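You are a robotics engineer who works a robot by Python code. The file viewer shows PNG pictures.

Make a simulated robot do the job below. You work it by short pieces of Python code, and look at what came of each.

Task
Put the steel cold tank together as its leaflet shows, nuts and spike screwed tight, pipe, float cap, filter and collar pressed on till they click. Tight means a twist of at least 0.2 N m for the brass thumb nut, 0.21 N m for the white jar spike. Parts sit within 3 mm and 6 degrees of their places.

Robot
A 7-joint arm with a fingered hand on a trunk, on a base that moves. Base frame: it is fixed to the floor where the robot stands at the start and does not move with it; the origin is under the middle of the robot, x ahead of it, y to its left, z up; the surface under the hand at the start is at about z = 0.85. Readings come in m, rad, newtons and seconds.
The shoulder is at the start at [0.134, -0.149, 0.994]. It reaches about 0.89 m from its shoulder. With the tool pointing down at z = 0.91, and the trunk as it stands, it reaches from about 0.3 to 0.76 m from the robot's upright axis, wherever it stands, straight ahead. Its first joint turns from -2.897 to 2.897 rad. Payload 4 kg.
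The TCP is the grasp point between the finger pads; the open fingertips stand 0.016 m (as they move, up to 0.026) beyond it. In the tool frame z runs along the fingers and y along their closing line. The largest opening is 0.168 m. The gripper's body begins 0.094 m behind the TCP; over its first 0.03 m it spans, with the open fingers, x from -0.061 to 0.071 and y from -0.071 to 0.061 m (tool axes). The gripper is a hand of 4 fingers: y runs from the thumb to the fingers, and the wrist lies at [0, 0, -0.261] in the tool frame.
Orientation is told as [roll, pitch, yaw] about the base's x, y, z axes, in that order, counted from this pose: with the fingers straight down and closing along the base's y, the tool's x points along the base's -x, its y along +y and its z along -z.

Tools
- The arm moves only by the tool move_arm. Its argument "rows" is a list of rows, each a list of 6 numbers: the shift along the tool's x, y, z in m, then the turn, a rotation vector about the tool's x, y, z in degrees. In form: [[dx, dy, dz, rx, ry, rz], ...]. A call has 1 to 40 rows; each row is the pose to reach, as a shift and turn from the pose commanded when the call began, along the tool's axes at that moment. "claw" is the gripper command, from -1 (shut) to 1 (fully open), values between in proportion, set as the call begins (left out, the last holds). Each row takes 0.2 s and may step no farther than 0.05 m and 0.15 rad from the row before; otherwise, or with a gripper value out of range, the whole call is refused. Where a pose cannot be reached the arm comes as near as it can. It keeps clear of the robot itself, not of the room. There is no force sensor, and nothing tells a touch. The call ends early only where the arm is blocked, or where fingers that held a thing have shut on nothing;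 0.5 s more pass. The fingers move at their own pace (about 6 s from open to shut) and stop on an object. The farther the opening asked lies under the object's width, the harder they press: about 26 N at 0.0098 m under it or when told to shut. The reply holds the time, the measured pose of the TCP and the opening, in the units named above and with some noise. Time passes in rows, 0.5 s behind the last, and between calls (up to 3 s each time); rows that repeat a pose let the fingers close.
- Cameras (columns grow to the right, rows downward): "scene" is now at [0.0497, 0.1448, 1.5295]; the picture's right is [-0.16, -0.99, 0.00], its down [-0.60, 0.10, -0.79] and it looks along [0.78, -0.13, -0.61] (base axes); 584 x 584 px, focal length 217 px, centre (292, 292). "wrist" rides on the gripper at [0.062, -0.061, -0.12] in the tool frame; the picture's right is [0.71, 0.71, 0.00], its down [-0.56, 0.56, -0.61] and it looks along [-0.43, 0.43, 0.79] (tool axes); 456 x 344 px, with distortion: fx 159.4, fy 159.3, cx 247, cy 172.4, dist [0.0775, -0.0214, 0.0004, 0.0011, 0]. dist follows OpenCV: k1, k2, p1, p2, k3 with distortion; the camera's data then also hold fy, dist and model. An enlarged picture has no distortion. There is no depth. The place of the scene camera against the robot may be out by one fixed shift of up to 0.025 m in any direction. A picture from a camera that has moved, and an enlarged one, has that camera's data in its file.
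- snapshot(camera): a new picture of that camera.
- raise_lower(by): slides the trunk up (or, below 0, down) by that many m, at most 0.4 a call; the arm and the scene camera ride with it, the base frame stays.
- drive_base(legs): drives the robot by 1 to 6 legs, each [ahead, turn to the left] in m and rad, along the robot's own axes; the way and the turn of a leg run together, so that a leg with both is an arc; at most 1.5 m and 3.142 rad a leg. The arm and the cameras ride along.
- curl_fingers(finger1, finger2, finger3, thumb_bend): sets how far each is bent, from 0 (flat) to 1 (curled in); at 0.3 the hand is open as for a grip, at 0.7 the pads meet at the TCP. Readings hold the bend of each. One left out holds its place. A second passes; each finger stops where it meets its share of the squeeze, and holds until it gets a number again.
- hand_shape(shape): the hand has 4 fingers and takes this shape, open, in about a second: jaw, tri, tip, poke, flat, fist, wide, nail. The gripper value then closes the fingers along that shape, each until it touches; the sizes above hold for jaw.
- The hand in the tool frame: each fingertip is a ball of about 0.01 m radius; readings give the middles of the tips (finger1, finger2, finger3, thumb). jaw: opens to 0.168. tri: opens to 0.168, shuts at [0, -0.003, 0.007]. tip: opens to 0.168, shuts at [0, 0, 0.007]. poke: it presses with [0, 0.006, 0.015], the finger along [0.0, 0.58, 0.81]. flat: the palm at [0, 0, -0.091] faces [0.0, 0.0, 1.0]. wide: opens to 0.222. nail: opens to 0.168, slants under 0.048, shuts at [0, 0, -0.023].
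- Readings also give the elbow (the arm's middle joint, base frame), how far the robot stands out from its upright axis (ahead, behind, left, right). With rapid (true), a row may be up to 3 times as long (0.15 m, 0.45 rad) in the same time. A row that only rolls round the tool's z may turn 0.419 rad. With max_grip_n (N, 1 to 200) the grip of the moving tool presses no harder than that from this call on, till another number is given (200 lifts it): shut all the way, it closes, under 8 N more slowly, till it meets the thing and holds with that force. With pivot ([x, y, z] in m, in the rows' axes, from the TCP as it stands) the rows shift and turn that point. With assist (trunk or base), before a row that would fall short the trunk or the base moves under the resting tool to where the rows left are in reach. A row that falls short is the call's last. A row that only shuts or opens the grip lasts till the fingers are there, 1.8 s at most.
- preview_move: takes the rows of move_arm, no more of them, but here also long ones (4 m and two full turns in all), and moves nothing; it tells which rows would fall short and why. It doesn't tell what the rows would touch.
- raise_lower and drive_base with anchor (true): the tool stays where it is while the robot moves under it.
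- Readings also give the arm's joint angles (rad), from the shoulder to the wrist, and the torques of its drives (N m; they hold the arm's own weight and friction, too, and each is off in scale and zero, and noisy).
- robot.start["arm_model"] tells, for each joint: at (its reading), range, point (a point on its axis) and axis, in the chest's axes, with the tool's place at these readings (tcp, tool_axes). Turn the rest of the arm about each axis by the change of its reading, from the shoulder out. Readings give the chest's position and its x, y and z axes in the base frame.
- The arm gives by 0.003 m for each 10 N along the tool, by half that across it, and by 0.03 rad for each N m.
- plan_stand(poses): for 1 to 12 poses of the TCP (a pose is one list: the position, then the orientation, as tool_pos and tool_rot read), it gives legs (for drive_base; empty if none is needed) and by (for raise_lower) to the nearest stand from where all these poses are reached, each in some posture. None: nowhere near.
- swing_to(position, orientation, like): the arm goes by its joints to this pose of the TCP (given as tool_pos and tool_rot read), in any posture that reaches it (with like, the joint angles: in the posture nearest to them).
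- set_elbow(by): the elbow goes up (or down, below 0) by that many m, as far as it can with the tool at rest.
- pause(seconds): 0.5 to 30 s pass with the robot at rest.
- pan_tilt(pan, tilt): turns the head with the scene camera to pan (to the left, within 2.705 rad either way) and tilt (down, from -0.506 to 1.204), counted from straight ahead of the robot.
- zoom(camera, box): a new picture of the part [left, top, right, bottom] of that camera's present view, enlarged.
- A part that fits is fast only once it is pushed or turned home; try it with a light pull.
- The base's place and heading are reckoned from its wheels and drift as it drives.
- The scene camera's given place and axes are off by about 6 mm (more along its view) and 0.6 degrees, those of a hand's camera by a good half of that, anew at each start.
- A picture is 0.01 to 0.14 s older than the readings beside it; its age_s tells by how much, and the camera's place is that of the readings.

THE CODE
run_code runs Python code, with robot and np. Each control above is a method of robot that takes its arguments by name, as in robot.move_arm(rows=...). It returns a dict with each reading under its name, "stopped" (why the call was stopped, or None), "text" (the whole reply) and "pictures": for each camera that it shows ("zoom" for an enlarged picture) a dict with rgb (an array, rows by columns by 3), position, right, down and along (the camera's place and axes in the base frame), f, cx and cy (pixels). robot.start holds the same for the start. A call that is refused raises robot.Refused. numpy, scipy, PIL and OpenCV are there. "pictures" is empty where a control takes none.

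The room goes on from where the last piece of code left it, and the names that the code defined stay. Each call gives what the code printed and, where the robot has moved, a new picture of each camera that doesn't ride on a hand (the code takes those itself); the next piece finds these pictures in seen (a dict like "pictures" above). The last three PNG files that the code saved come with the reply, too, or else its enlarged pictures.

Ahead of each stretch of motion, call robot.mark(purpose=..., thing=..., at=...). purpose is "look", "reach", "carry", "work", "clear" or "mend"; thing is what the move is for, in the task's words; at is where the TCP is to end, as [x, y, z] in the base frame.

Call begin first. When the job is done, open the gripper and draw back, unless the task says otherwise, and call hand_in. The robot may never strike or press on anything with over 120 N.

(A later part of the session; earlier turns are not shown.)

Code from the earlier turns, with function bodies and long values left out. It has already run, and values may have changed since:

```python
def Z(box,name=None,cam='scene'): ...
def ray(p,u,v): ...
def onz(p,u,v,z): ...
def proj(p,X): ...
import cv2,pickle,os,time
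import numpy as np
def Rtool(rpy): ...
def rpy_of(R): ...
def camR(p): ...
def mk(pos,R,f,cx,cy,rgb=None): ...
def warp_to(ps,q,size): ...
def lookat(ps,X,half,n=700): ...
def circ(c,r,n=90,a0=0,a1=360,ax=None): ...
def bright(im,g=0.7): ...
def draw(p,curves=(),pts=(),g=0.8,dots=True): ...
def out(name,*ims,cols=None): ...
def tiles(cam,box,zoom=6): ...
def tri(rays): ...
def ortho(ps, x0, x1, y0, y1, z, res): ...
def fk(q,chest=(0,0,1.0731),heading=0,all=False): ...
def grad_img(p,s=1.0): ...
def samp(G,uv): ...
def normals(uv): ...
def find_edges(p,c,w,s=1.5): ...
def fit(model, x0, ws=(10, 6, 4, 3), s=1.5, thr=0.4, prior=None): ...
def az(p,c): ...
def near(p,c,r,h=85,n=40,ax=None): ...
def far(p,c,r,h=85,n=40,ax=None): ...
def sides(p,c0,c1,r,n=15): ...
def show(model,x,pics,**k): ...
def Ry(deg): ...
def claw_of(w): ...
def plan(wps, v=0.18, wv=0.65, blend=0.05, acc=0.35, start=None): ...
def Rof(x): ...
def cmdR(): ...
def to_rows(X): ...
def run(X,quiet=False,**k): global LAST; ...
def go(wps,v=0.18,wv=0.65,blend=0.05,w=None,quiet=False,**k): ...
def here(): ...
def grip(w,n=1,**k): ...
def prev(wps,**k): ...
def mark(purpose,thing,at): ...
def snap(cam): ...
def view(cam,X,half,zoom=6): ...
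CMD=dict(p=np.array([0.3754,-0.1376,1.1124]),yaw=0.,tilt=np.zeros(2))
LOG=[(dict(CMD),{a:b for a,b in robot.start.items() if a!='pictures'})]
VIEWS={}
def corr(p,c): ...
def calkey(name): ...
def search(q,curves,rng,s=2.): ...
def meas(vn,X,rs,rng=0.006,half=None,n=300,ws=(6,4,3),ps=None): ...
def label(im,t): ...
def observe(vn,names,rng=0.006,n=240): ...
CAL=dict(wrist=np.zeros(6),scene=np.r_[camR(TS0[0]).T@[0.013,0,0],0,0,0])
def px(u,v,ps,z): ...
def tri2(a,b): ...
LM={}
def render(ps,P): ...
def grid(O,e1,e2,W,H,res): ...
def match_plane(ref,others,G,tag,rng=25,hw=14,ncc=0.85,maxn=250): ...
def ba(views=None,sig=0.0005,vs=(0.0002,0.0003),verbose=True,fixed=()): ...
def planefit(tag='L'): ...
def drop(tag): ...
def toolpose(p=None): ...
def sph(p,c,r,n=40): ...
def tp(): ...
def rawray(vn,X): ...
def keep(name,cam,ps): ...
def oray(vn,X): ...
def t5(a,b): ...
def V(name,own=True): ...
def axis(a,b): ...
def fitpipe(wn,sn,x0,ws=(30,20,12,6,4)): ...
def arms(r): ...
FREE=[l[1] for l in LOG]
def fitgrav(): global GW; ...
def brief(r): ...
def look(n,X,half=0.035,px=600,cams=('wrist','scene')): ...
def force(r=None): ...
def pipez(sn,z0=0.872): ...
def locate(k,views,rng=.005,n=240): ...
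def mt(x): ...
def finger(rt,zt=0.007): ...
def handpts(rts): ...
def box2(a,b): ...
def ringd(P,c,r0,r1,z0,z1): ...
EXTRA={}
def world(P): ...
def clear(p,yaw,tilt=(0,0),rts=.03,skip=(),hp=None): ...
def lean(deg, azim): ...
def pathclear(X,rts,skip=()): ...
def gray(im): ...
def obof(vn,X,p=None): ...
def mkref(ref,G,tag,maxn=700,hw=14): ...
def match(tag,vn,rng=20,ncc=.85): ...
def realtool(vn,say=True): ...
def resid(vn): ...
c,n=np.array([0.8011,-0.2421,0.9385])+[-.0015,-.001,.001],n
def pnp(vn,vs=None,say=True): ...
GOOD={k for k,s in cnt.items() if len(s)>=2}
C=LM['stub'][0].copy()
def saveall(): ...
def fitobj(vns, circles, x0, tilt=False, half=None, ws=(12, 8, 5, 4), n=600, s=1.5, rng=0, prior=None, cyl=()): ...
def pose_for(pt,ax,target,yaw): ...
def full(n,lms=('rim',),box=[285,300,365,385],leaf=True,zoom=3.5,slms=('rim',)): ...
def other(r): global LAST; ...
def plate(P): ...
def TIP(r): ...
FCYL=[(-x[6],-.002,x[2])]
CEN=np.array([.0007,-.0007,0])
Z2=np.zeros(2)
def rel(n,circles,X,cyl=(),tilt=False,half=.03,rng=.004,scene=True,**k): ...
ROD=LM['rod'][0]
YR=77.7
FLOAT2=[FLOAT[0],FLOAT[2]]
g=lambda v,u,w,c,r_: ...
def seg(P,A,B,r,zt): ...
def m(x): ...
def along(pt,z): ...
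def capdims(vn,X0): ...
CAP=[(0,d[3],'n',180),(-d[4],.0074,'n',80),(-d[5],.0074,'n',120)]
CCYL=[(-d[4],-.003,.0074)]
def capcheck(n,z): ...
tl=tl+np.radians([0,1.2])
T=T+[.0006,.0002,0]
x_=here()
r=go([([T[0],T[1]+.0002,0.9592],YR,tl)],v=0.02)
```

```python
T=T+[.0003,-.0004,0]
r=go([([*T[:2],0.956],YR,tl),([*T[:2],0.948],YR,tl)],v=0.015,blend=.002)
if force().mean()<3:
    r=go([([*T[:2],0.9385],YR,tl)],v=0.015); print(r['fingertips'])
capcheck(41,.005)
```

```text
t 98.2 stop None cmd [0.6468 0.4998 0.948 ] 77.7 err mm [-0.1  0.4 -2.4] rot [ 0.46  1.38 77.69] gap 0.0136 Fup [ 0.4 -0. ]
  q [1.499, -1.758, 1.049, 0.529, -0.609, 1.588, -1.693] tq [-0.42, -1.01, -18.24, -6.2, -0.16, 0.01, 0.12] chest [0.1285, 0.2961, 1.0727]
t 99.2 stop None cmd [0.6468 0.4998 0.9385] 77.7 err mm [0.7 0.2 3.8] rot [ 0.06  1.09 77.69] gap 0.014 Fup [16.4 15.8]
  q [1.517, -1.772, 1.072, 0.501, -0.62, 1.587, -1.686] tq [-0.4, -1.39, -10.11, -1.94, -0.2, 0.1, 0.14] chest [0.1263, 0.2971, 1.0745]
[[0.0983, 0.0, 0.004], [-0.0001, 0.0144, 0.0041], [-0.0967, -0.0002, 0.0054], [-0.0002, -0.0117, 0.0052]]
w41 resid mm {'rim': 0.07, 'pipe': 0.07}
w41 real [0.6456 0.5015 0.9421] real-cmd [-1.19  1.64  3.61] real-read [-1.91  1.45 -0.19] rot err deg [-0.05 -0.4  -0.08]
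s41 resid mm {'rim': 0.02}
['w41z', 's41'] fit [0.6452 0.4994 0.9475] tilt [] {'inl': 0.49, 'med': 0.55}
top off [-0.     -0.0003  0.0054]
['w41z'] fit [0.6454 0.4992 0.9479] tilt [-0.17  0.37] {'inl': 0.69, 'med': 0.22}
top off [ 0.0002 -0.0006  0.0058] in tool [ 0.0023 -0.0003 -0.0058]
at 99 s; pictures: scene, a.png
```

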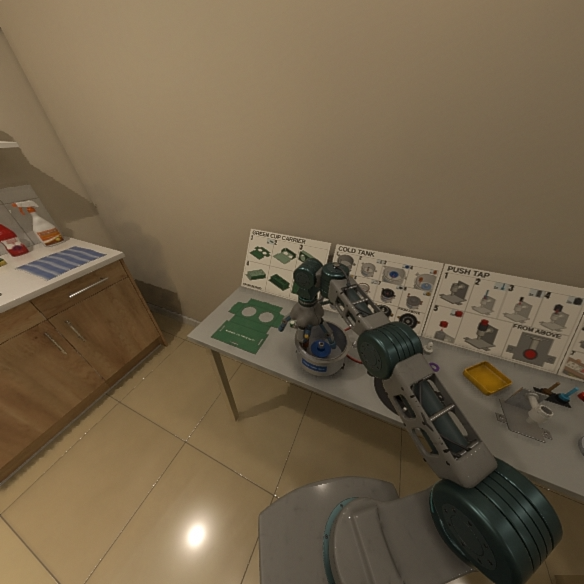

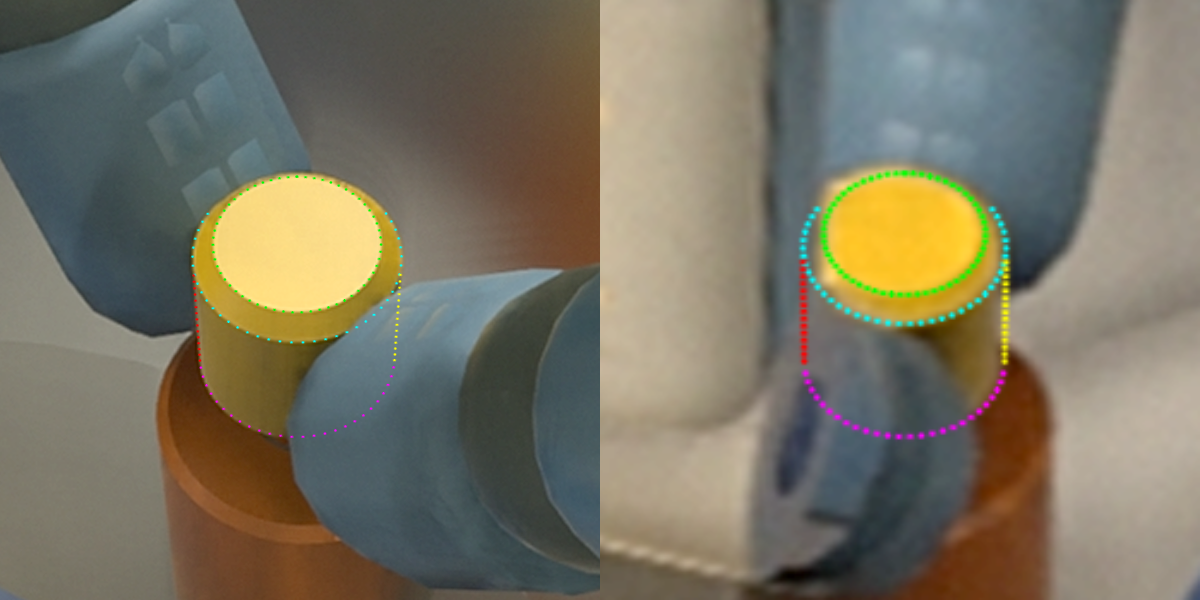

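```python
mark('work','yellow float cap',[*T[:2],0.951])
r=go([([*T[:2],0.9458],YR,tl)],v=0.015)
X=np.array([np.r_[T[:2],z,np.radians(YR),tl] for z in(.9458,.9458,.946,.9463,.9468,.9474,.948,.9487,.9494,.9501,.9508,.9515)])
r=run(X,claw=-1,max_grip_n=1.5); print(r['fingertips'],r['bend'])
capcheck(42,.006)
```

```text
t 100.1 stop None cmd [0.6468 0.4998 0.9458] 77.7 err mm [ 0.5 -0.  -2.1] rot [ 0.46  1.2  77.69] gap 0.0136 Fup [2.8 4.9]
  q [1.501, -1.758, 1.056, 0.522, -0.616, 1.587, -1.689] tq [-0.53, -0.05, -17.05, -4.88, 0.08, 0.33, 0.13] chest [0.1267, 0.2973, 1.0742]
t 102.7 stop None cmd [0.6468 0.4998 0.9515] 77.7 err mm [ 0.  -0.7 -2.6] rot [ 0.4   1.32 77.75] gap 0.0124 Fup [-2.8 -0.4]
  q [1.492, -1.751, 1.04, 0.539, -0.614, 1.588, -1.689] tq [-0.43, 0.15, -19.83, -6.28, 0.12, 0.14, 0.11] chest [0.1285, 0.2964, 1.0725]
[[0.1207, 0.0007, -0.0087], [-0.0007, 0.0161, 0.0074], [-0.1188, 0.0001, -0.0089], [0.0007, -0.0148, 0.0059]] [0.08, 0.67, 0.09, 0.67]
w42 resid mm {'rim': 0.06, 'pipe': 0.08}
w42 real [0.6458 0.5013 0.9476] real-cmd [-1.01  1.49 -3.85] real-read [-1.03  2.2  -1.25] rot err deg [-0.28 -0.09  0.07]
s42 resid mm {'rim': 0.01}
['w42z', 's42'] fit [0.6453 0.4993 0.9478] tilt [] {'inl': 0.51, 'med': 0.49}
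top off [ 0.     -0.0005  0.0056]
['w42z'] fit [0.6455 0.4991 0.9483] tilt [-0.06  0.09] {'inl': 0.67, 'med': 0.25}
top off [ 0.0002 -0.0007  0.0061] in tool [ 0.0023 -0.0002 -0.0006]
at 103 s; pictures: scene, a.png
```

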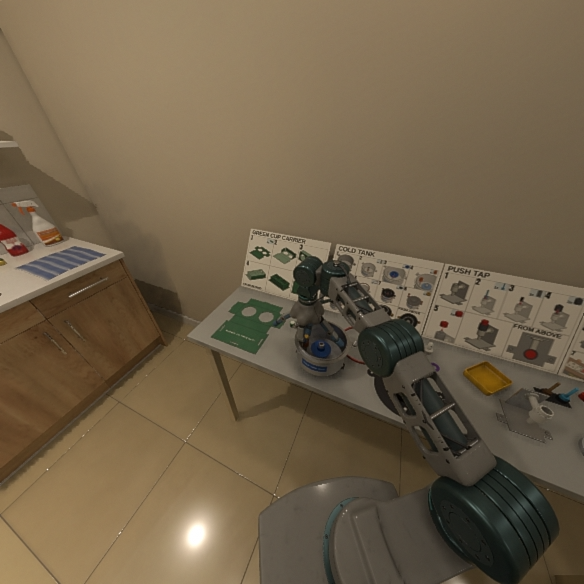

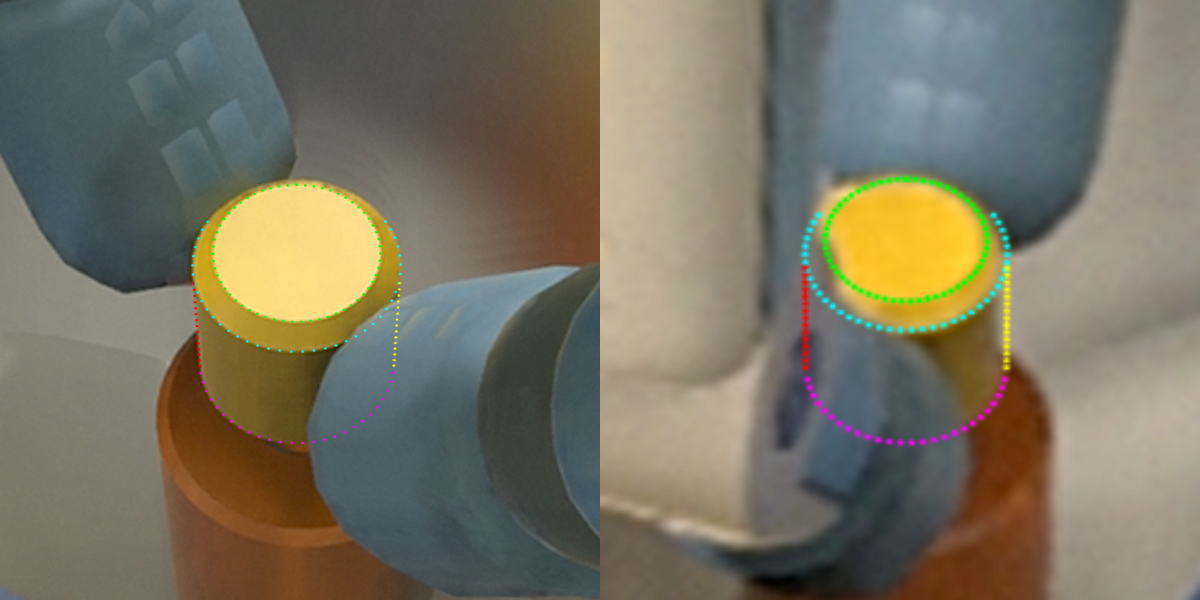

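```python
mark('clear','yellow float cap',[*T[:2],1.03])
r=grip(0.027,max_grip_n=200)
def register(w,lms,leaf=True):
    p=VIEWS[w]['ps'][0]; P,R=toolpose(p); CAL[('view',w)]=np.r_[camR(p).T@(np.array(VIEWS[w]['read']['tool_pos'])+[-.001,.002,0]-P),0,0,0]
    if leaf: print('leaflet',match('L',w))
    observe(w,lms,.003,n=500); pnp(w,say=False); ims=observe(w,lms,.001,n=500); pnp(w); return ims
register('w18',['rim','pipe','rod','earL'])
qs=[lookat(V(v),[.733,.287,.856],0.11,1100) for v in('s1','w18','w6','w11')]
def m(x):
    X,Y,zt,zb,ri,ro=x; L=[]
    for q in qs: L+=[(q,circ([X,Y,zt],ri,100)),(q,circ([X,Y,zt],ro,100)),(q,near(q,[X,Y,zb],ro,50)),(q,far(q,[X,Y,zb],ri,70))]
    return L
x=np.array([.7335,.287,.859,.852,.0845,.091])
xg,i=fit(m,x,ws=(12,8,5,4)); print(xg,i)
out('a.png',*[a[150:950] for a in show(m,xg,qs[:2])],cols=1)
```

```text
t 103.8 stop None cmd [0.6468 0.4998 0.9515] 77.7 err mm [ 0.7 -1.  -3.6] rot [ 0.29  1.2  77.81] gap 0.0279 Fup [ 0.  -0.4]
  q [1.491, -1.747, 1.035, 0.543, -0.614, 1.588, -1.691] tq [0.02, -0.05, -18.36, -6.3, 0.07, 0.06, 0.11] chest [0.1283, 0.2963, 1.0725]
  tips [[0.124, 0.0003, -0.0122], [-0.0005, 0.0229, 0.0062], [-0.1235, -0.0007, -0.0119], [0.0008, -0.0233, 0.0069]] [0.05, 0.64, 0.05, 0.63]
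leaflet 38
w18 resid mm {'rim': 0.11, 'pipe': 0.06, 'rod': 0.17, 'earL': 0.17}
w18 real [0.5983 0.3547 1.0327] real-cmd [-1.72  4.67 -2.34] real-read [-0.22  3.07 -0.54] rot err deg [-0.25  0.02 -0.14]
[0.733  0.2878 0.8582 0.8512 0.0837 0.0886] {'inl': 0.21, 'med': 1.21}
at 104 s; pictures: scene, a.png
```

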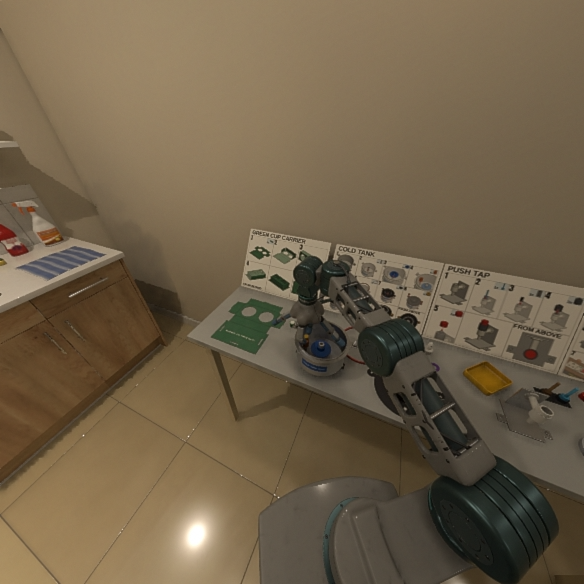

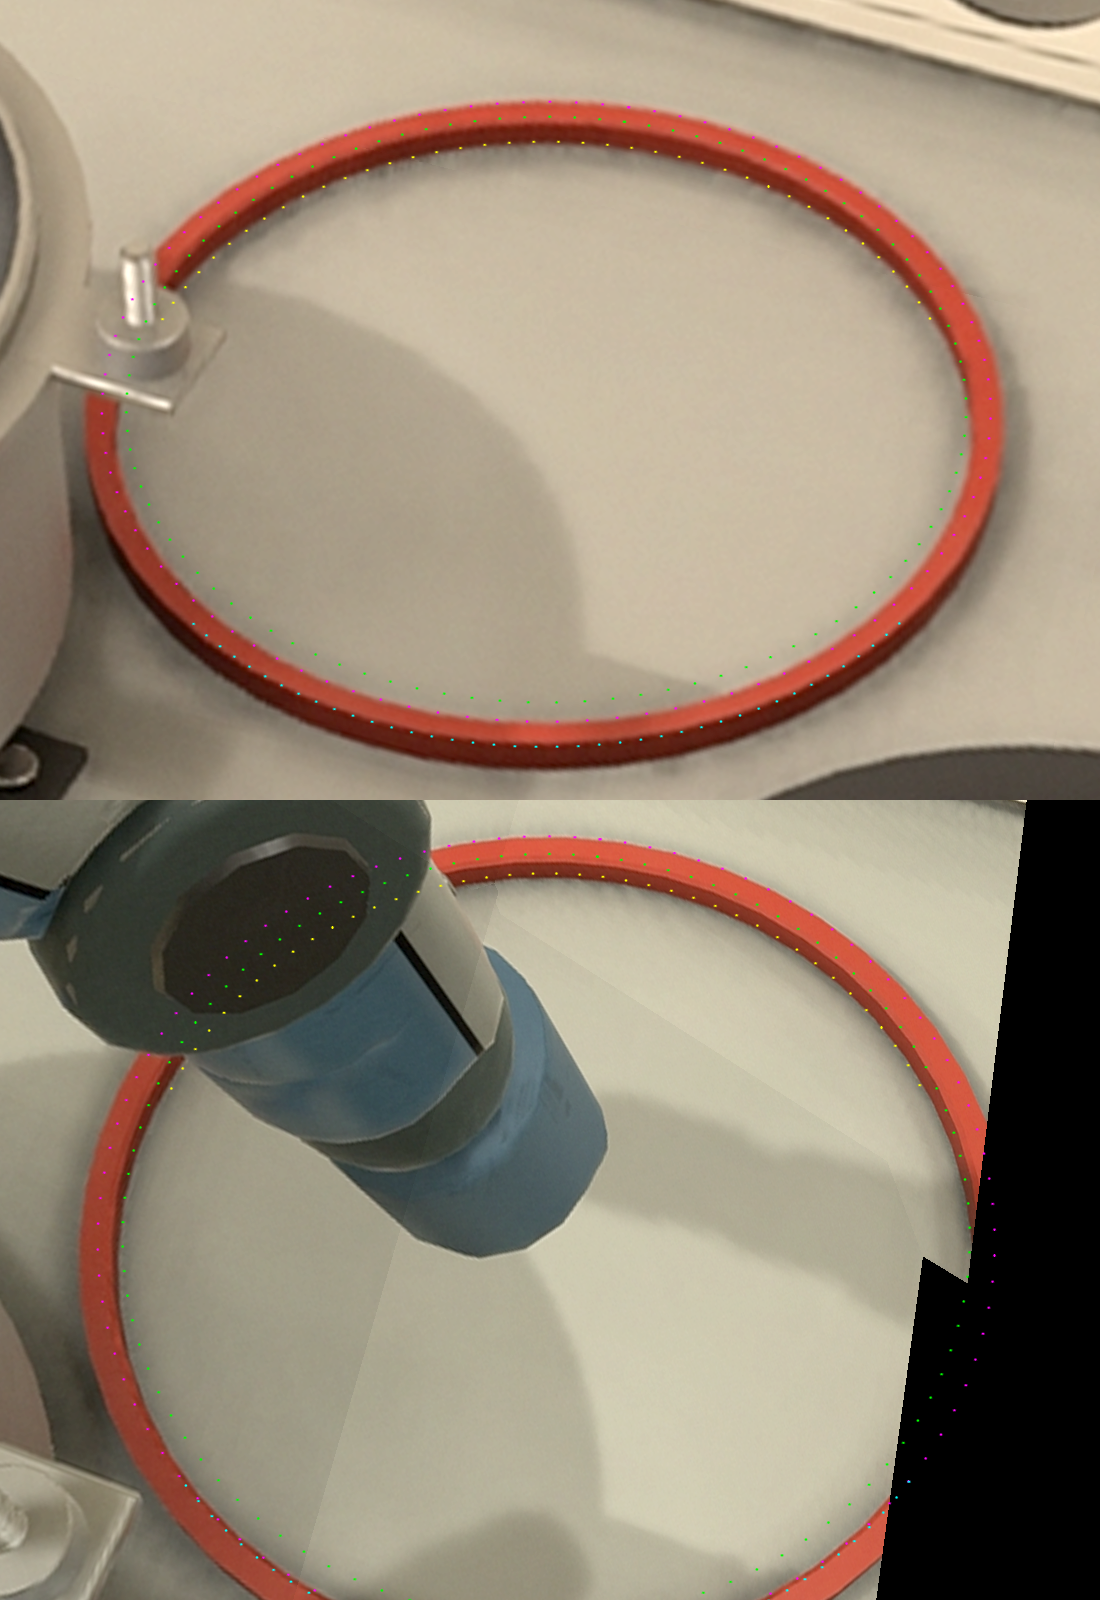

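```python
xg,i=fit(m,[.7297,.2875,.858,.852,.085,.0915],ws=(8,5,4)); print(xg,i)
out('a.png',*[cv2.resize(a,None,fx=.65,fy=.65,interpolation=cv2.INTER_AREA) for a in show(m,xg,qs[:2],dots=False)],cols=2)
for k in('nut1','nut2','washer','earL','earR','cup','filter','collar'): print(k,LM[k][0])
EXTRA['nut1']=lambda P:ringd(P,LM['nut1'][0],-1,.0138,.85,.866)
EXTRA['nut2']=lambda P:ringd(P,LM['nut2'][0],-1,.0138,.85,.866)
EXTRA['lid']=lambda P:np.minimum(np.minimum(ringd(P,LM['earL'][0],-1,.015,.85,.856),ringd(P,LM['cup'][0],-1,.095,.85,.856)),ringd(P,LM['cup'][0],.048,.053,.85,.886))
Lc=np.median([LM[k][0]@n for k in GOOD if k[0]=='L' and k[1:].isdigit()]); print(n,Lc)
NL=n.copy(); EXTRA['leaf']=lambda P:P@NL-Lc
for yaw in range(72,95,3): print(yaw,min(clear([*xg[:2],z],yaw,rts=[(.108,0)]*4) for z in np.arange(.8615,.99,.01)))
```

```text
[0.7294 0.2874 0.8582 0.8522 0.0853 0.0915] {'inl': 0.37, 'med': 0.76}
nut1 [0.7241 0.1479 0.8656]
nut2 [0.7615 0.111  0.8658]
washer [0.675  0.0448 0.8566]
earL [0.6092 0.2629 0.8558]
earR [0.565  0.0575 0.8555]
cup [0.5677 0.1643 0.8855]
filter [0.7725 0.574  0.8737]
collar [ 0.4703 -0.312   0.862 ]
[-0.8496  0.1808  0.4955] -0.25932154703468646
72 (-2.9, 'lugR', 'dist1')
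75 (2.5, 'lugR', 'dist1')
78 (8.0, 'lugR', 'dist1')
81 (11.5, 'nut1', 'dist0')
84 (9.3, 'nut1', 'dist0')
87 (8.4, 'nut1', 'dist0')
90 (4.1, 'lid', 'dist1')
93 (-0.2, 'lid', 'dist1')
at 104 s; pictures: a.png
```

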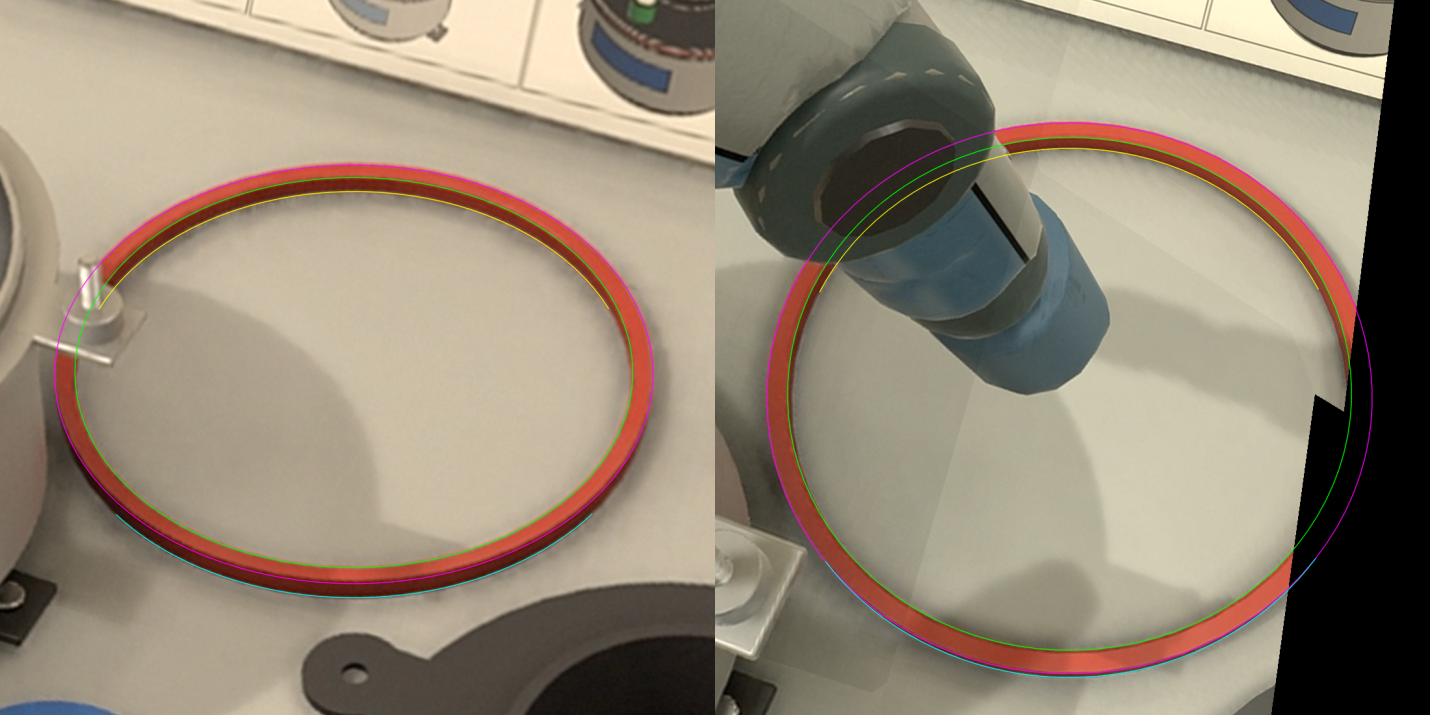

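```python
BIAS=np.array([-.0015,.003,-.002]); YG=82
Gr=np.array([xg[0],xg[1],0.87])-BIAS
r=go([([*CMD['p'][:2],1.03],YR,Z2),([*Gr[:2],1.02],YG,Z2)],v=0.15,blend=.04); FREE.append(LOG[-1][1])
mark('reach','red gasket',Gr)
r=other(robot.hand_shape(shape='wide'))
cw=lambda w:float(2*w/0.222-1)
r=go([([*Gr[:2],0.895],YG,Z2)],v=0.09,claw=cw(0.198)); print(r['fingertips']); FREE.append(LOG[-1][1]); fitgrav()
RING=[(0,.0853,'n',180),(0,.0915,'n',180),(-.006,.0915,'n',45),(-.006,.0853,'f',70)]
ims=full(43,lms=('earL',),slms=('rim',),box=[285,295,410,390])
x,i2=fitobj(['w43'],RING,xg[:3],n=1000,ws=(6,4,3)); P,R=realtool('w43'); print(x-P)
x2,i3=fitobj(['s43'],CAP,ROD+[0,0,.0055],cyl=CCYL,half=.04,prior=[1e-5,1,1]); print(x2-ROD)
x2,i4=fitobj(['s43'],FLOAT2,ROD-[0,0,.0187],prior=[1e-5,1,1],cyl=FCYL,half=.04)
out('a.png',*i2); out('b.png',*i3,*i4,cv2.resize(ims[0],(444,444)))
```

```text
t 106.7 stop None cmd [0.7309 0.2844 1.02  ] 82.0 err mm [-1.1  1.  -1. ] rot [ 0.06  0.34 81.88] gap 0.0276 Fup [ 0.2 -1.3]
  q [1.396, -1.164, 0.744, 0.822, -0.716, 1.58, -2.152] tq [0.51, -0.35, -16.29, -6.41, 0.08, 0.12, 0.16] chest [0.1288, 0.2966, 1.074]
t 107.6 stop None cmd [0.7309 0.2844 1.02  ] 82.0 err mm [-1.   0.5 -0.5] rot [ 0.    0.4  81.82] gap 0.2218 Fup [-0.3 -0.9]
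  q [1.395, -1.162, 0.744, 0.822, -0.714, 1.58, -2.152] tq [0.06, -0.12, -16.55, -6.32, 0.07, 0.02, 0.13] chest [0.1287, 0.2964, 1.074]
  tips [[0.1224, 0.0006, -0.0111], [-0.0001, 0.1181, -0.0089], [-0.1221, 0.0002, -0.0123], [-0.0002, -0.1194, -0.0091]] [0.07, 0.1, 0.07, 0.1]
t 109.8 stop None cmd [0.7309 0.2844 0.895 ] 82.0 err mm [ 2.5 -0.2 -0.7] rot [ 0.    0.4  81.82] gap 0.1983 Fup [-1.1 -1. ]
  q [1.705, -1.487, 1.265, 0.302, -0.785, 1.58, -2.066] tq [-0.52, 0.4, -19.65, -6.24, 0.1, 0.01, 0.13] chest [0.1287, 0.2964, 1.0737]
[[0.1085, -0.0005, -0.0032], [-0.0004, 0.1076, -0.0025], [-0.1086, -0.0008, -0.0034], [0.0001, -0.1091, -0.0033]]
[31.3617 17.5457 -1.8493 22.7053  0.0068] 0.22426234930785688
leaflet 2
w43 resid mm {'earL': 0.04}
w43 real [0.7297 0.2872 0.8949] real-cmd [-1.19  2.84 -0.12] real-read [-3.69  3.05  0.58] rot err deg [-0.39  0.08 -0.15]
s43 resid mm {'rim': 0.02}
['w43'] fit [0.7282 0.2877 0.8582] tilt [] {'inl': 0.7, 'med': 0.41}
w43 real [0.7297 0.2872 0.8949] real-cmd [-1.19  2.84 -0.12] real-read [-3.69  3.05  0.58] rot err deg [-0.39  0.08 -0.15]
[-0.0015  0.0004 -0.0367]
['s43'] fit [0.6453 0.5    0.9474] tilt [] {'inl': 0.49, 'med': 0.84}
[-0.      0.0002  0.0052]
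['s43'] fit [0.6453 0.4995 0.9245] tilt [] {'inl': 0.29, 'med': 0.72}
at 110 s; pictures: scene, a.png, b.png
```

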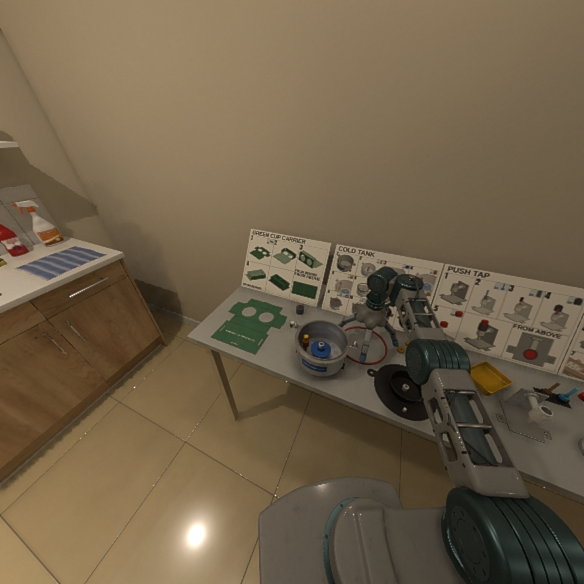

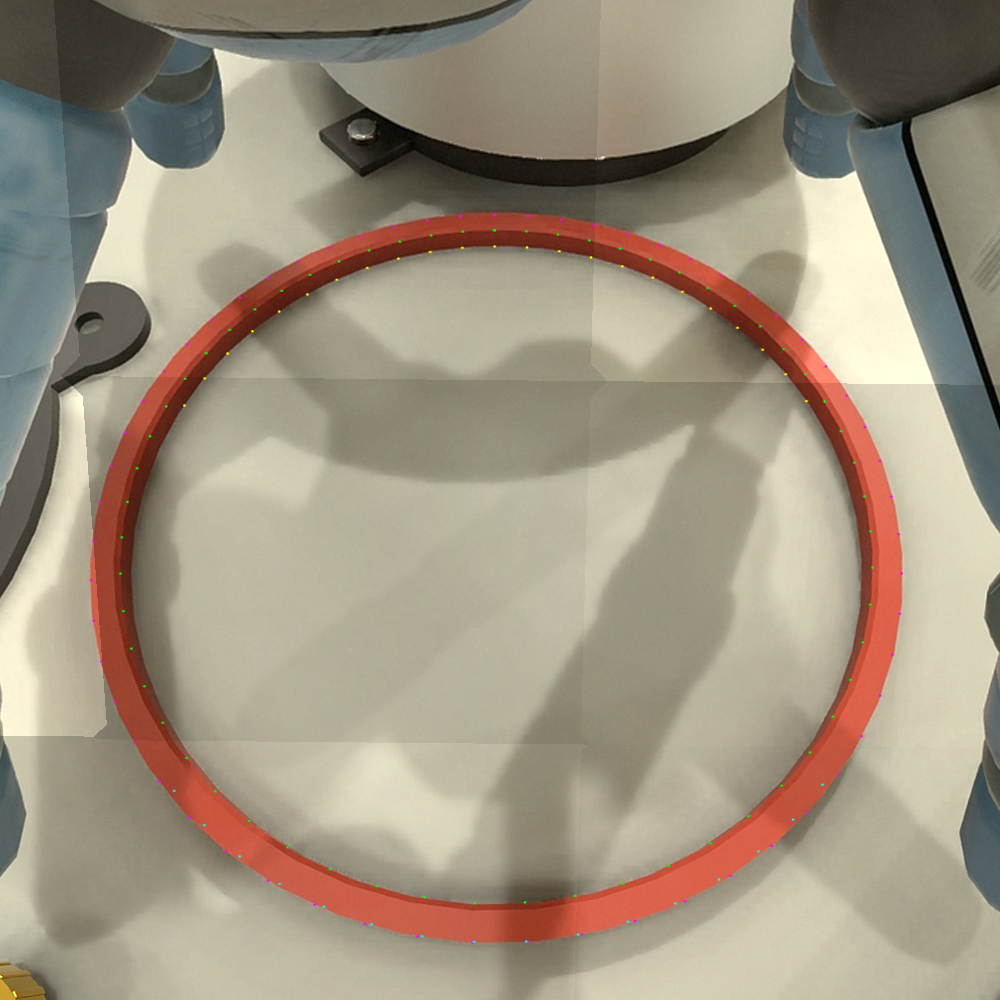

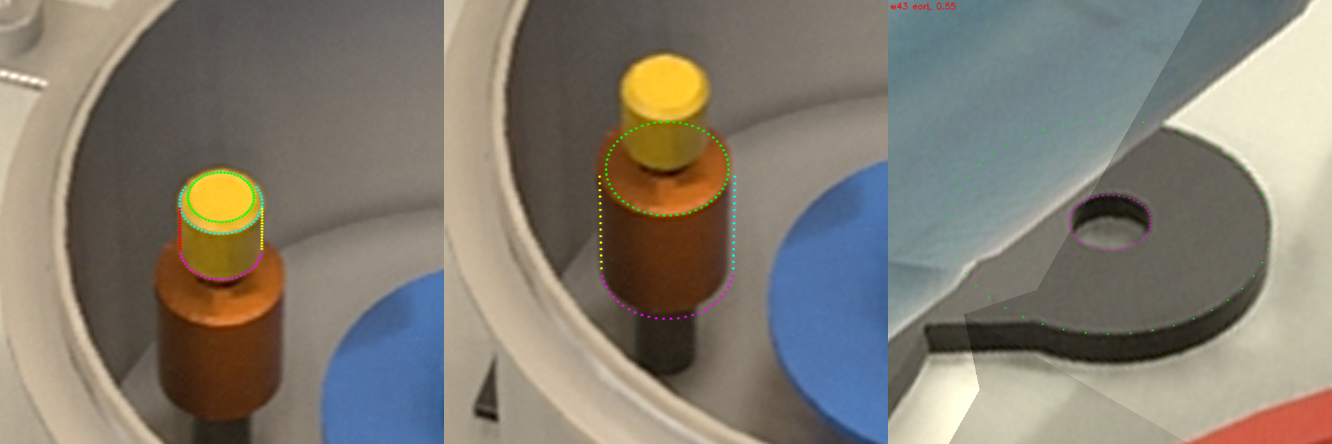

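```python
qs=[lookat(V(v),ROD-[0,0,.035],0.035,700) for v in('w30','w42','s43')]
def m(x):
    X,Y,Zt,Zb=x; L=[]
    for q in qs: L+=[(q,near(q,[X,Y,Zt-.001],.012,120)),(q,near(q,[X,Y,Zb],.012,80))]+[(q,s) for s in sides(q,[X,Y,Zb],[X,Y,Zt-.002],.012)]
    return L
x,i=fit(m,[ROD[0],ROD[1],.926,.898],ws=(10,6,4)); print(x,i)
q0=lookat(V('s18'),ROD-[0,0,.035],0.035,700)
out('a.png',*show(m,x,qs),draw(q0,[near(q0,ROD-[0,0,.0467],.0059,130)]),cols=2)
```

```text
[0.6457 0.5001 0.9261 0.8977] {'inl': 0.42, 'med': 0.96}
at 110 s; pictures: a.png
```

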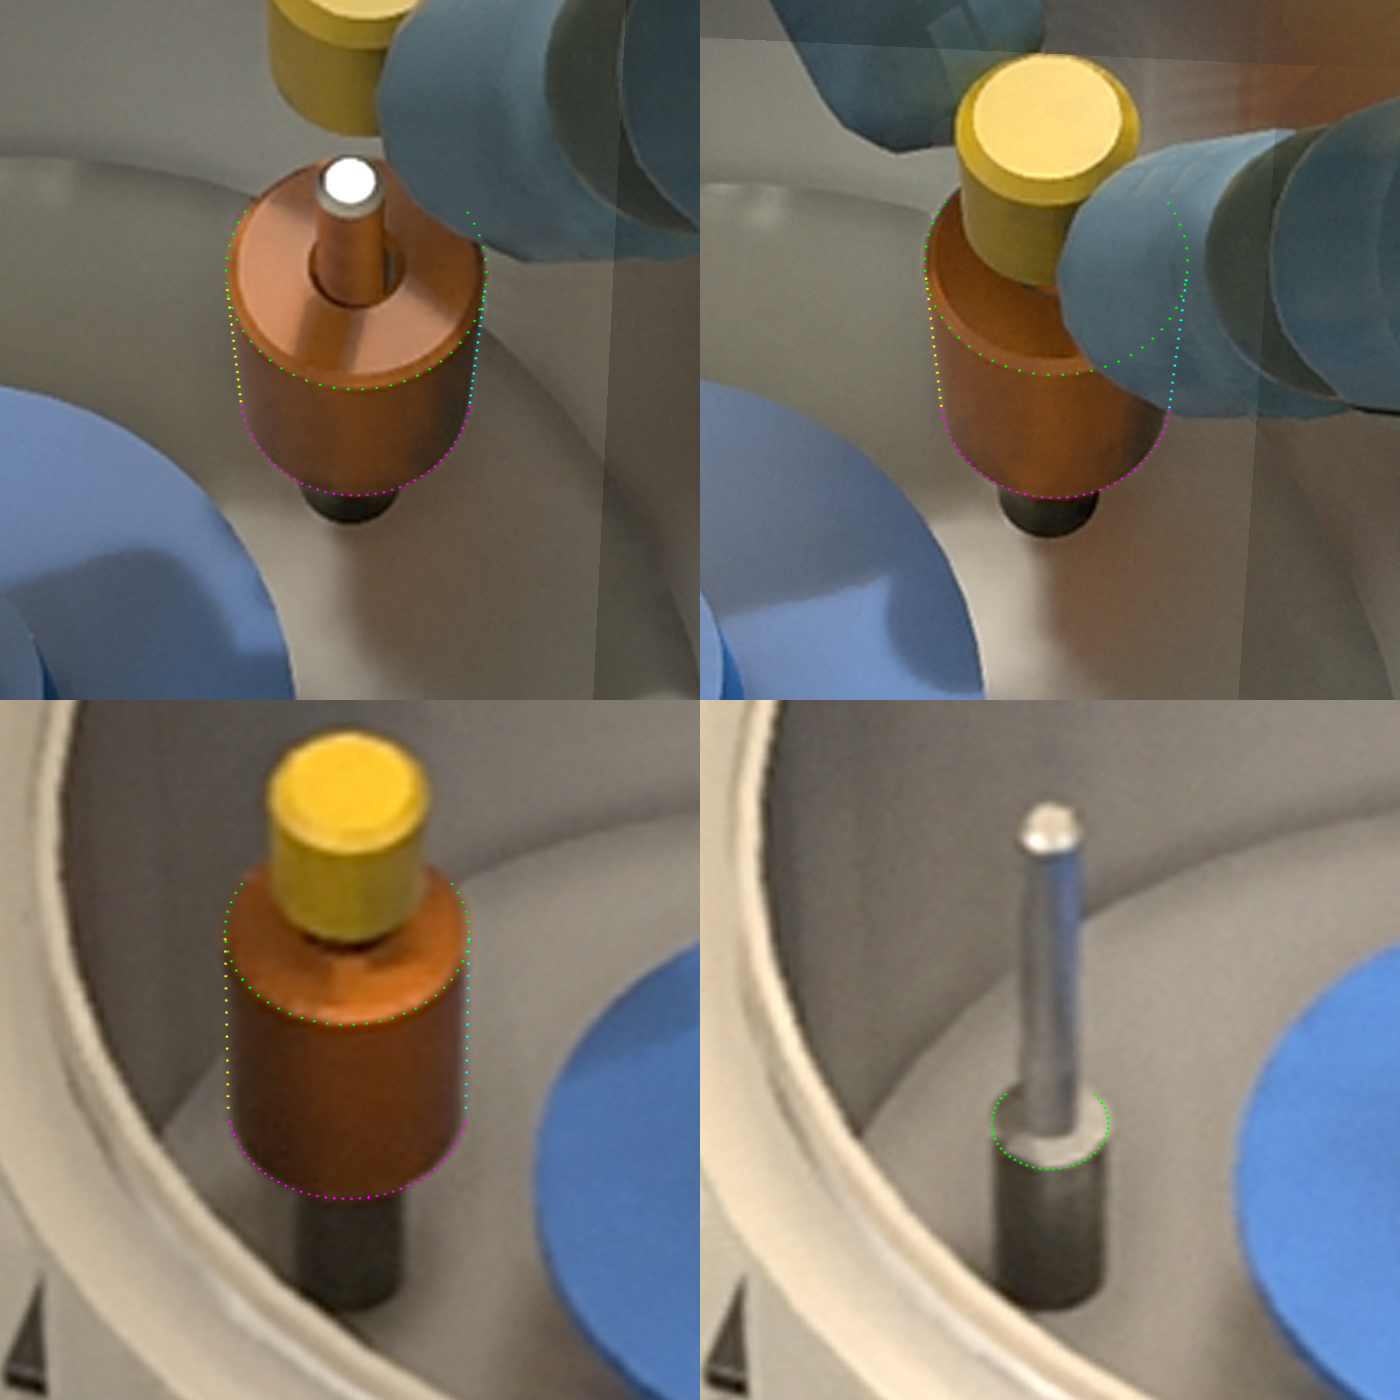

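```python
BIAS=P-CMD['p']; Gr=CMD['p']+[-.002,.0008,-.0305]; tg=np.radians([.35,-.1])
mark('reach','red gasket',Gr)
r=go([(Gr,YG,tg)],v=0.04,claw=cw(0.190)); print(r['fingertips'])
pt,ax,x,ims=rel(44,RING,[.7282,.2877,.8582],tilt=True,half=.115,n=900,ws=(8,5,3),scene=False); out('a.png',*ims)
```

```text
t 111.3 stop None cmd [0.7289 0.2852 0.8645] 82.0 err mm [ 0.3 -0.6 -0.9] rot [ 0.11 -0.11 81.82] gap 0.1905 Fup [-0.4 -0.1]
  q [1.742, -1.522, 1.377, 0.197, -0.812, 1.567, -2.044] tq [0.4, -0.13, -19.62, -5.99, 0.06, 0.0, 0.11] chest [0.1287, 0.2965, 1.0737]
[[0.1041, -0.0005, -0.0006], [-0.0001, 0.1033, 0.0001], [-0.1043, -0.0005, -0.0002], [-0.0003, -0.104, 0.0003]]
Traceback (most recent call last):
  File "code88", line 5, in <module>
    pt,ax,x,ims=rel(44,RING,[.7282,.2877,.8582],tilt=True,half=.115,n=900,ws=(8,5,3),scene=False); out('a.png',*ims)
                ~~~^^^^^^^^^^^^^^^^^^^^^^^^^^^^^^^^^^^^^^^^^^^^^^^^^^^^^^^^^^^^^^^^^^^^^^^^^^^^^^
TypeError: rel() got multiple values for argument 'n'
at 111 s; pictures: scene
```

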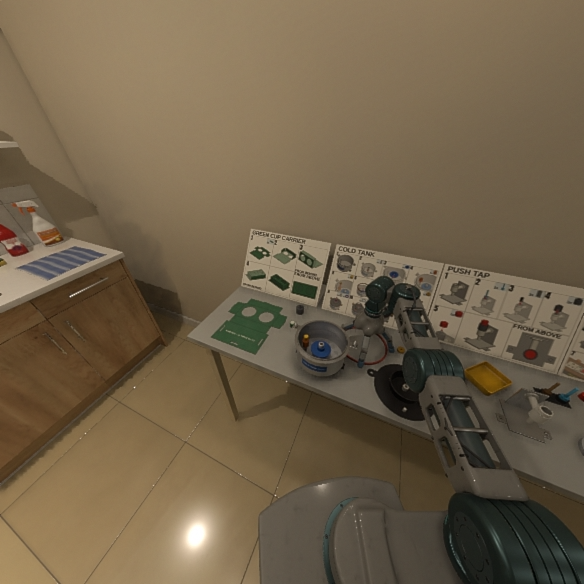

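```python
def rel(idx,circles,X,cyl=(),tilt=False,half=.03,rng=.004,scene=True,**k):
    w='w%s'%idx; P0,_=toolpose(); d=CMD['p']+BIAS-P0
    keep(w,'wrist',view('wrist',np.array(X[:3])-d,half,3.5) if half<.06 else tiles('wrist',[0,0,456,344],3.5)); CAL[('view',w)]=np.r_[camR(VIEWS[w]['ps'][0]).T@d,0,0,0]
    x,ims=fitobj([w],circles,X,tilt=tilt,cyl=cyl,rng=rng,half=half,**k); P,R=realtool(w,False)
    pt=R.T@(x[:3]-P); ax=R.T@(axis(*x[3:]) if tilt else np.array([0,0,1.])); print('in tool mm',np.round(pt*1e3,2),'axis deg',np.round(np.degrees(ax[:2]),2),'world off',np.round((x[:3]-P-R@CEN)*1e3,2))
    if scene: ims+=look(idx,X[:3],half*1.3,cams=('scene',))
    return pt,ax,x,ims
pt,ax,x,ims=rel(44,RING,[.7282,.2877,.8582],tilt=True,half=.125,n=1000,ws=(8,5,3),scene=False); out('a.png',*ims)
```

```text
['w44'] fit [0.7298 0.2873 0.8585] tilt [-0.08 -0.05] {'inl': 0.59, 'med': 0.28}
in tool mm [ 0.43 -2.13  5.88] axis deg [-0.01  0.08] world off [ 1.45  0.07 -5.88]
at 111 s; pictures: a.png
```

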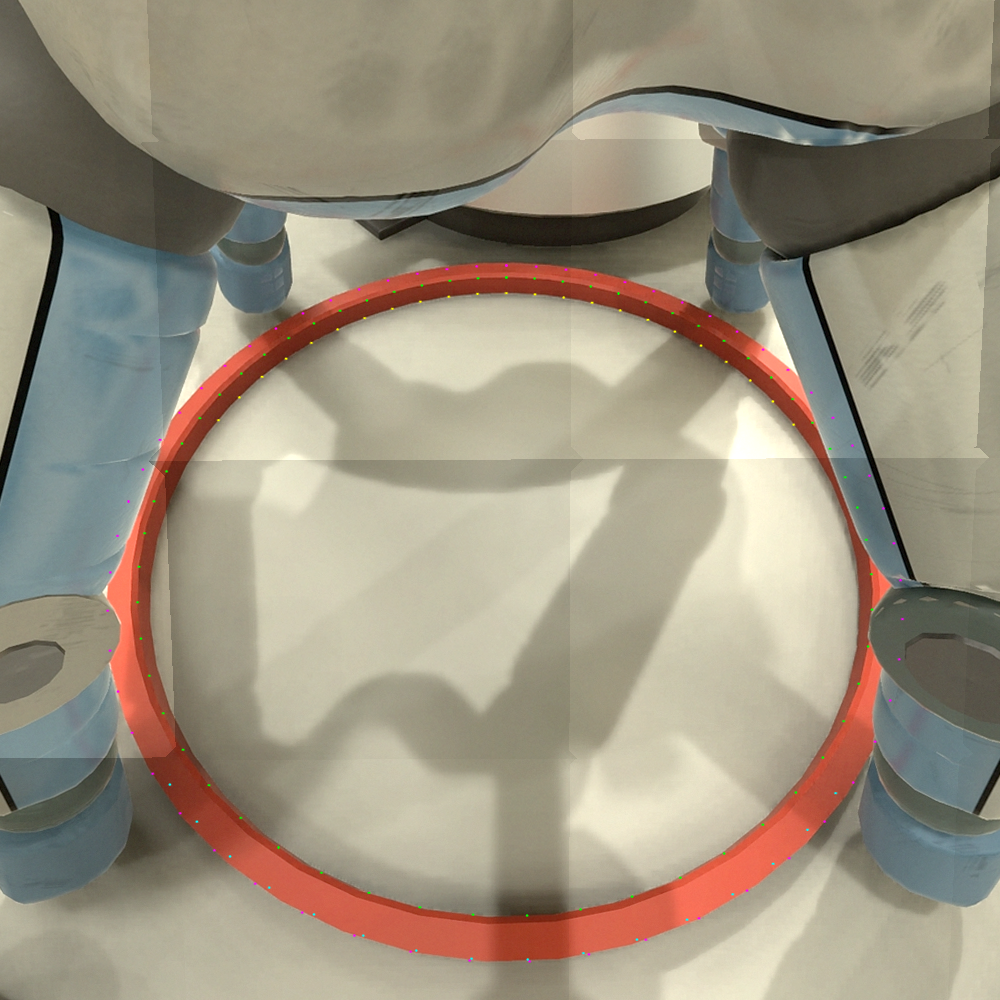

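```python
x_=here(); x_[:3]+=[.0007,0,-.001]
r=run(np.array([x_]*7),claw=-1,max_grip_n=4); print(r['fingertips'],r['bend'])
pt,ax,x,ims=rel(45,RING,x[:3],tilt=True,half=.125,n=1000,ws=(8,5,3),scene=False); out('a.png',*ims)
```

```text
t 112.8 stop None cmd [0.7296 0.2852 0.8635] 82.0 err mm [ 2.1  0.2 -1. ] rot [ 0.11  0.06 81.7 ] gap 0.1827 Fup [ 1.9 -0.4]
  q [1.735, -1.515, 1.379, 0.194, -0.808, 1.573, -2.044] tq [0.09, -0.1, -18.38, -6.08, 0.13, -0.16, 0.1] chest [0.1286, 0.2964, 1.0737]
[[0.0975, -0.0003, 0.0035], [-0.0001, 0.0972, 0.0041], [-0.0983, 0.0004, 0.0031], [0.0002, -0.101, 0.0017]] [0.26, 0.27, 0.26, 0.31]
['w45'] fit [0.7303 0.2873 0.8578] tilt [ 0.15 -0.05] {'inl': 0.48, 'med': 0.29}
in tool mm [ 0.49 -1.99  5.62] axis deg [0.2  0.08] world off [ 1.28  0.01 -5.62]
at 113 s; pictures: scene, a.png
```

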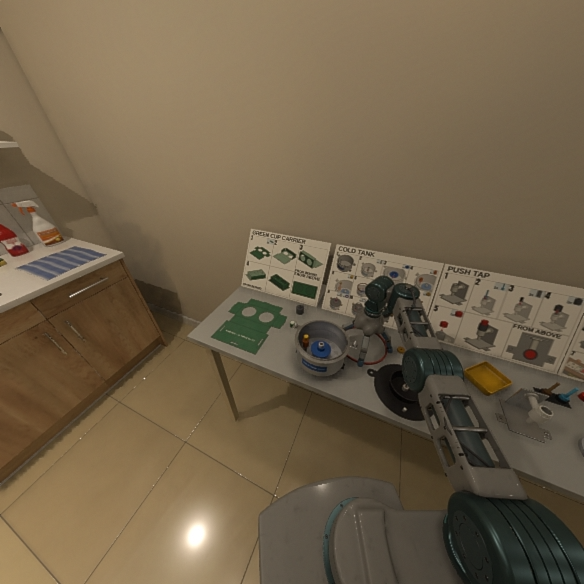

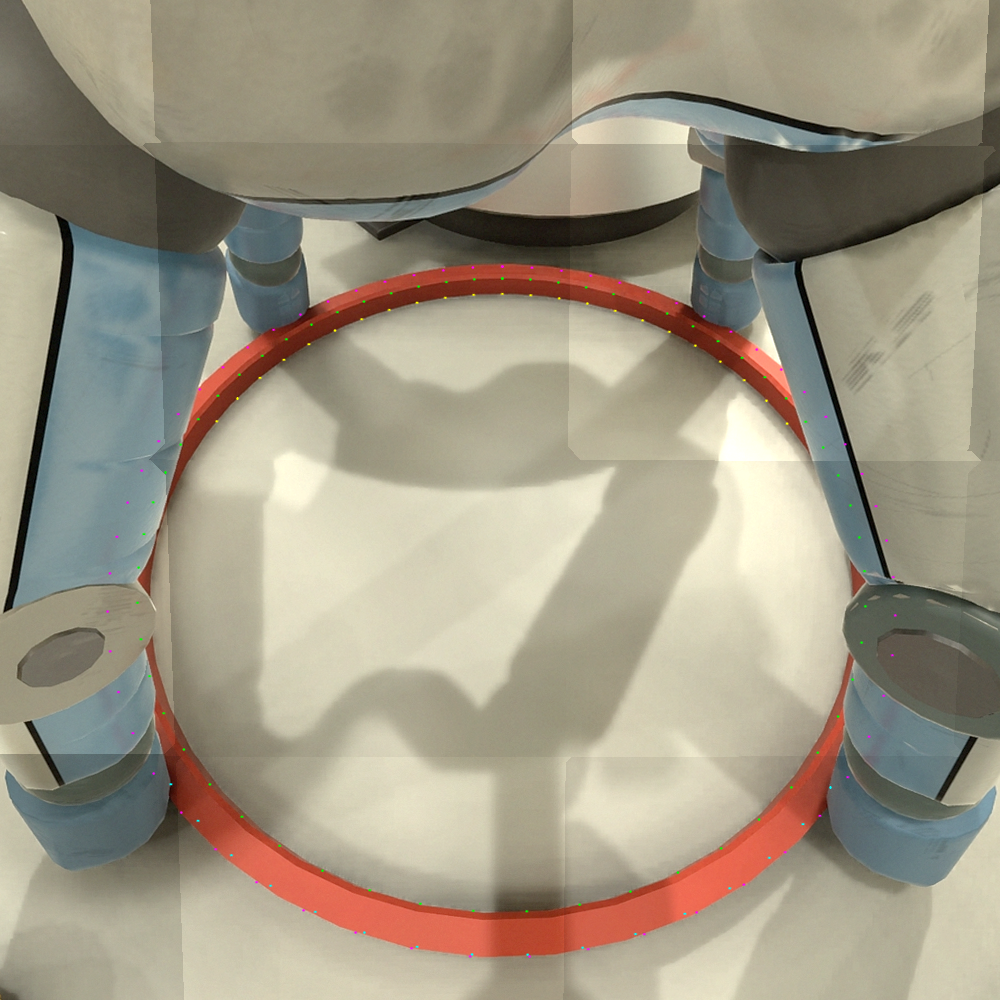

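```python
u=np.array([np.cos(np.radians(315)),np.sin(np.radians(315)),0]); G0=CMD['p'].copy()
mark('carry','red gasket',[C[0],C[1],.968])
r=go([(G0+[0,0,.008],YG,tg),(G0+u*.004+[0,0,.025],YG,tg)],v=0.04,blend=.004); print(r['fingertips'])
pt,ax,x,ims=rel(46,RING,x[:3]+u*.004+[0,0,.024],tilt=True,half=.125,n=1000,ws=(8,5,3),scene=False); out('a.png',*ims)
```

```text
t 114.1 stop None cmd [0.7324 0.2824 0.8885] 82.0 err mm [ 0.3 -0.3 -2.1] rot [ 0.   -0.11 81.76] gap 0.1837 Fup [-0.3 -0.7]
  q [1.71, -1.482, 1.288, 0.286, -0.812, 1.567, -2.051] tq [-0.48, 0.1, -19.44, -6.15, 0.16, 0.05, 0.07] chest [0.1289, 0.2964, 1.0737]
[[0.0975, -0.0003, 0.0035], [-0.0001, 0.0972, 0.0041], [-0.0983, 0.0004, 0.0031], [0.0002, -0.101, 0.0017]]
['w46'] fit [0.7333 0.2846 0.8827] tilt [-0.06 -0.24] {'inl': 0.51, 'med': 0.35}
in tool mm [ 0.31 -2.11  5.71] axis deg [0.25 0.12] world off [ 1.44  0.19 -5.71]
at 114 s; pictures: scene, a.png
```

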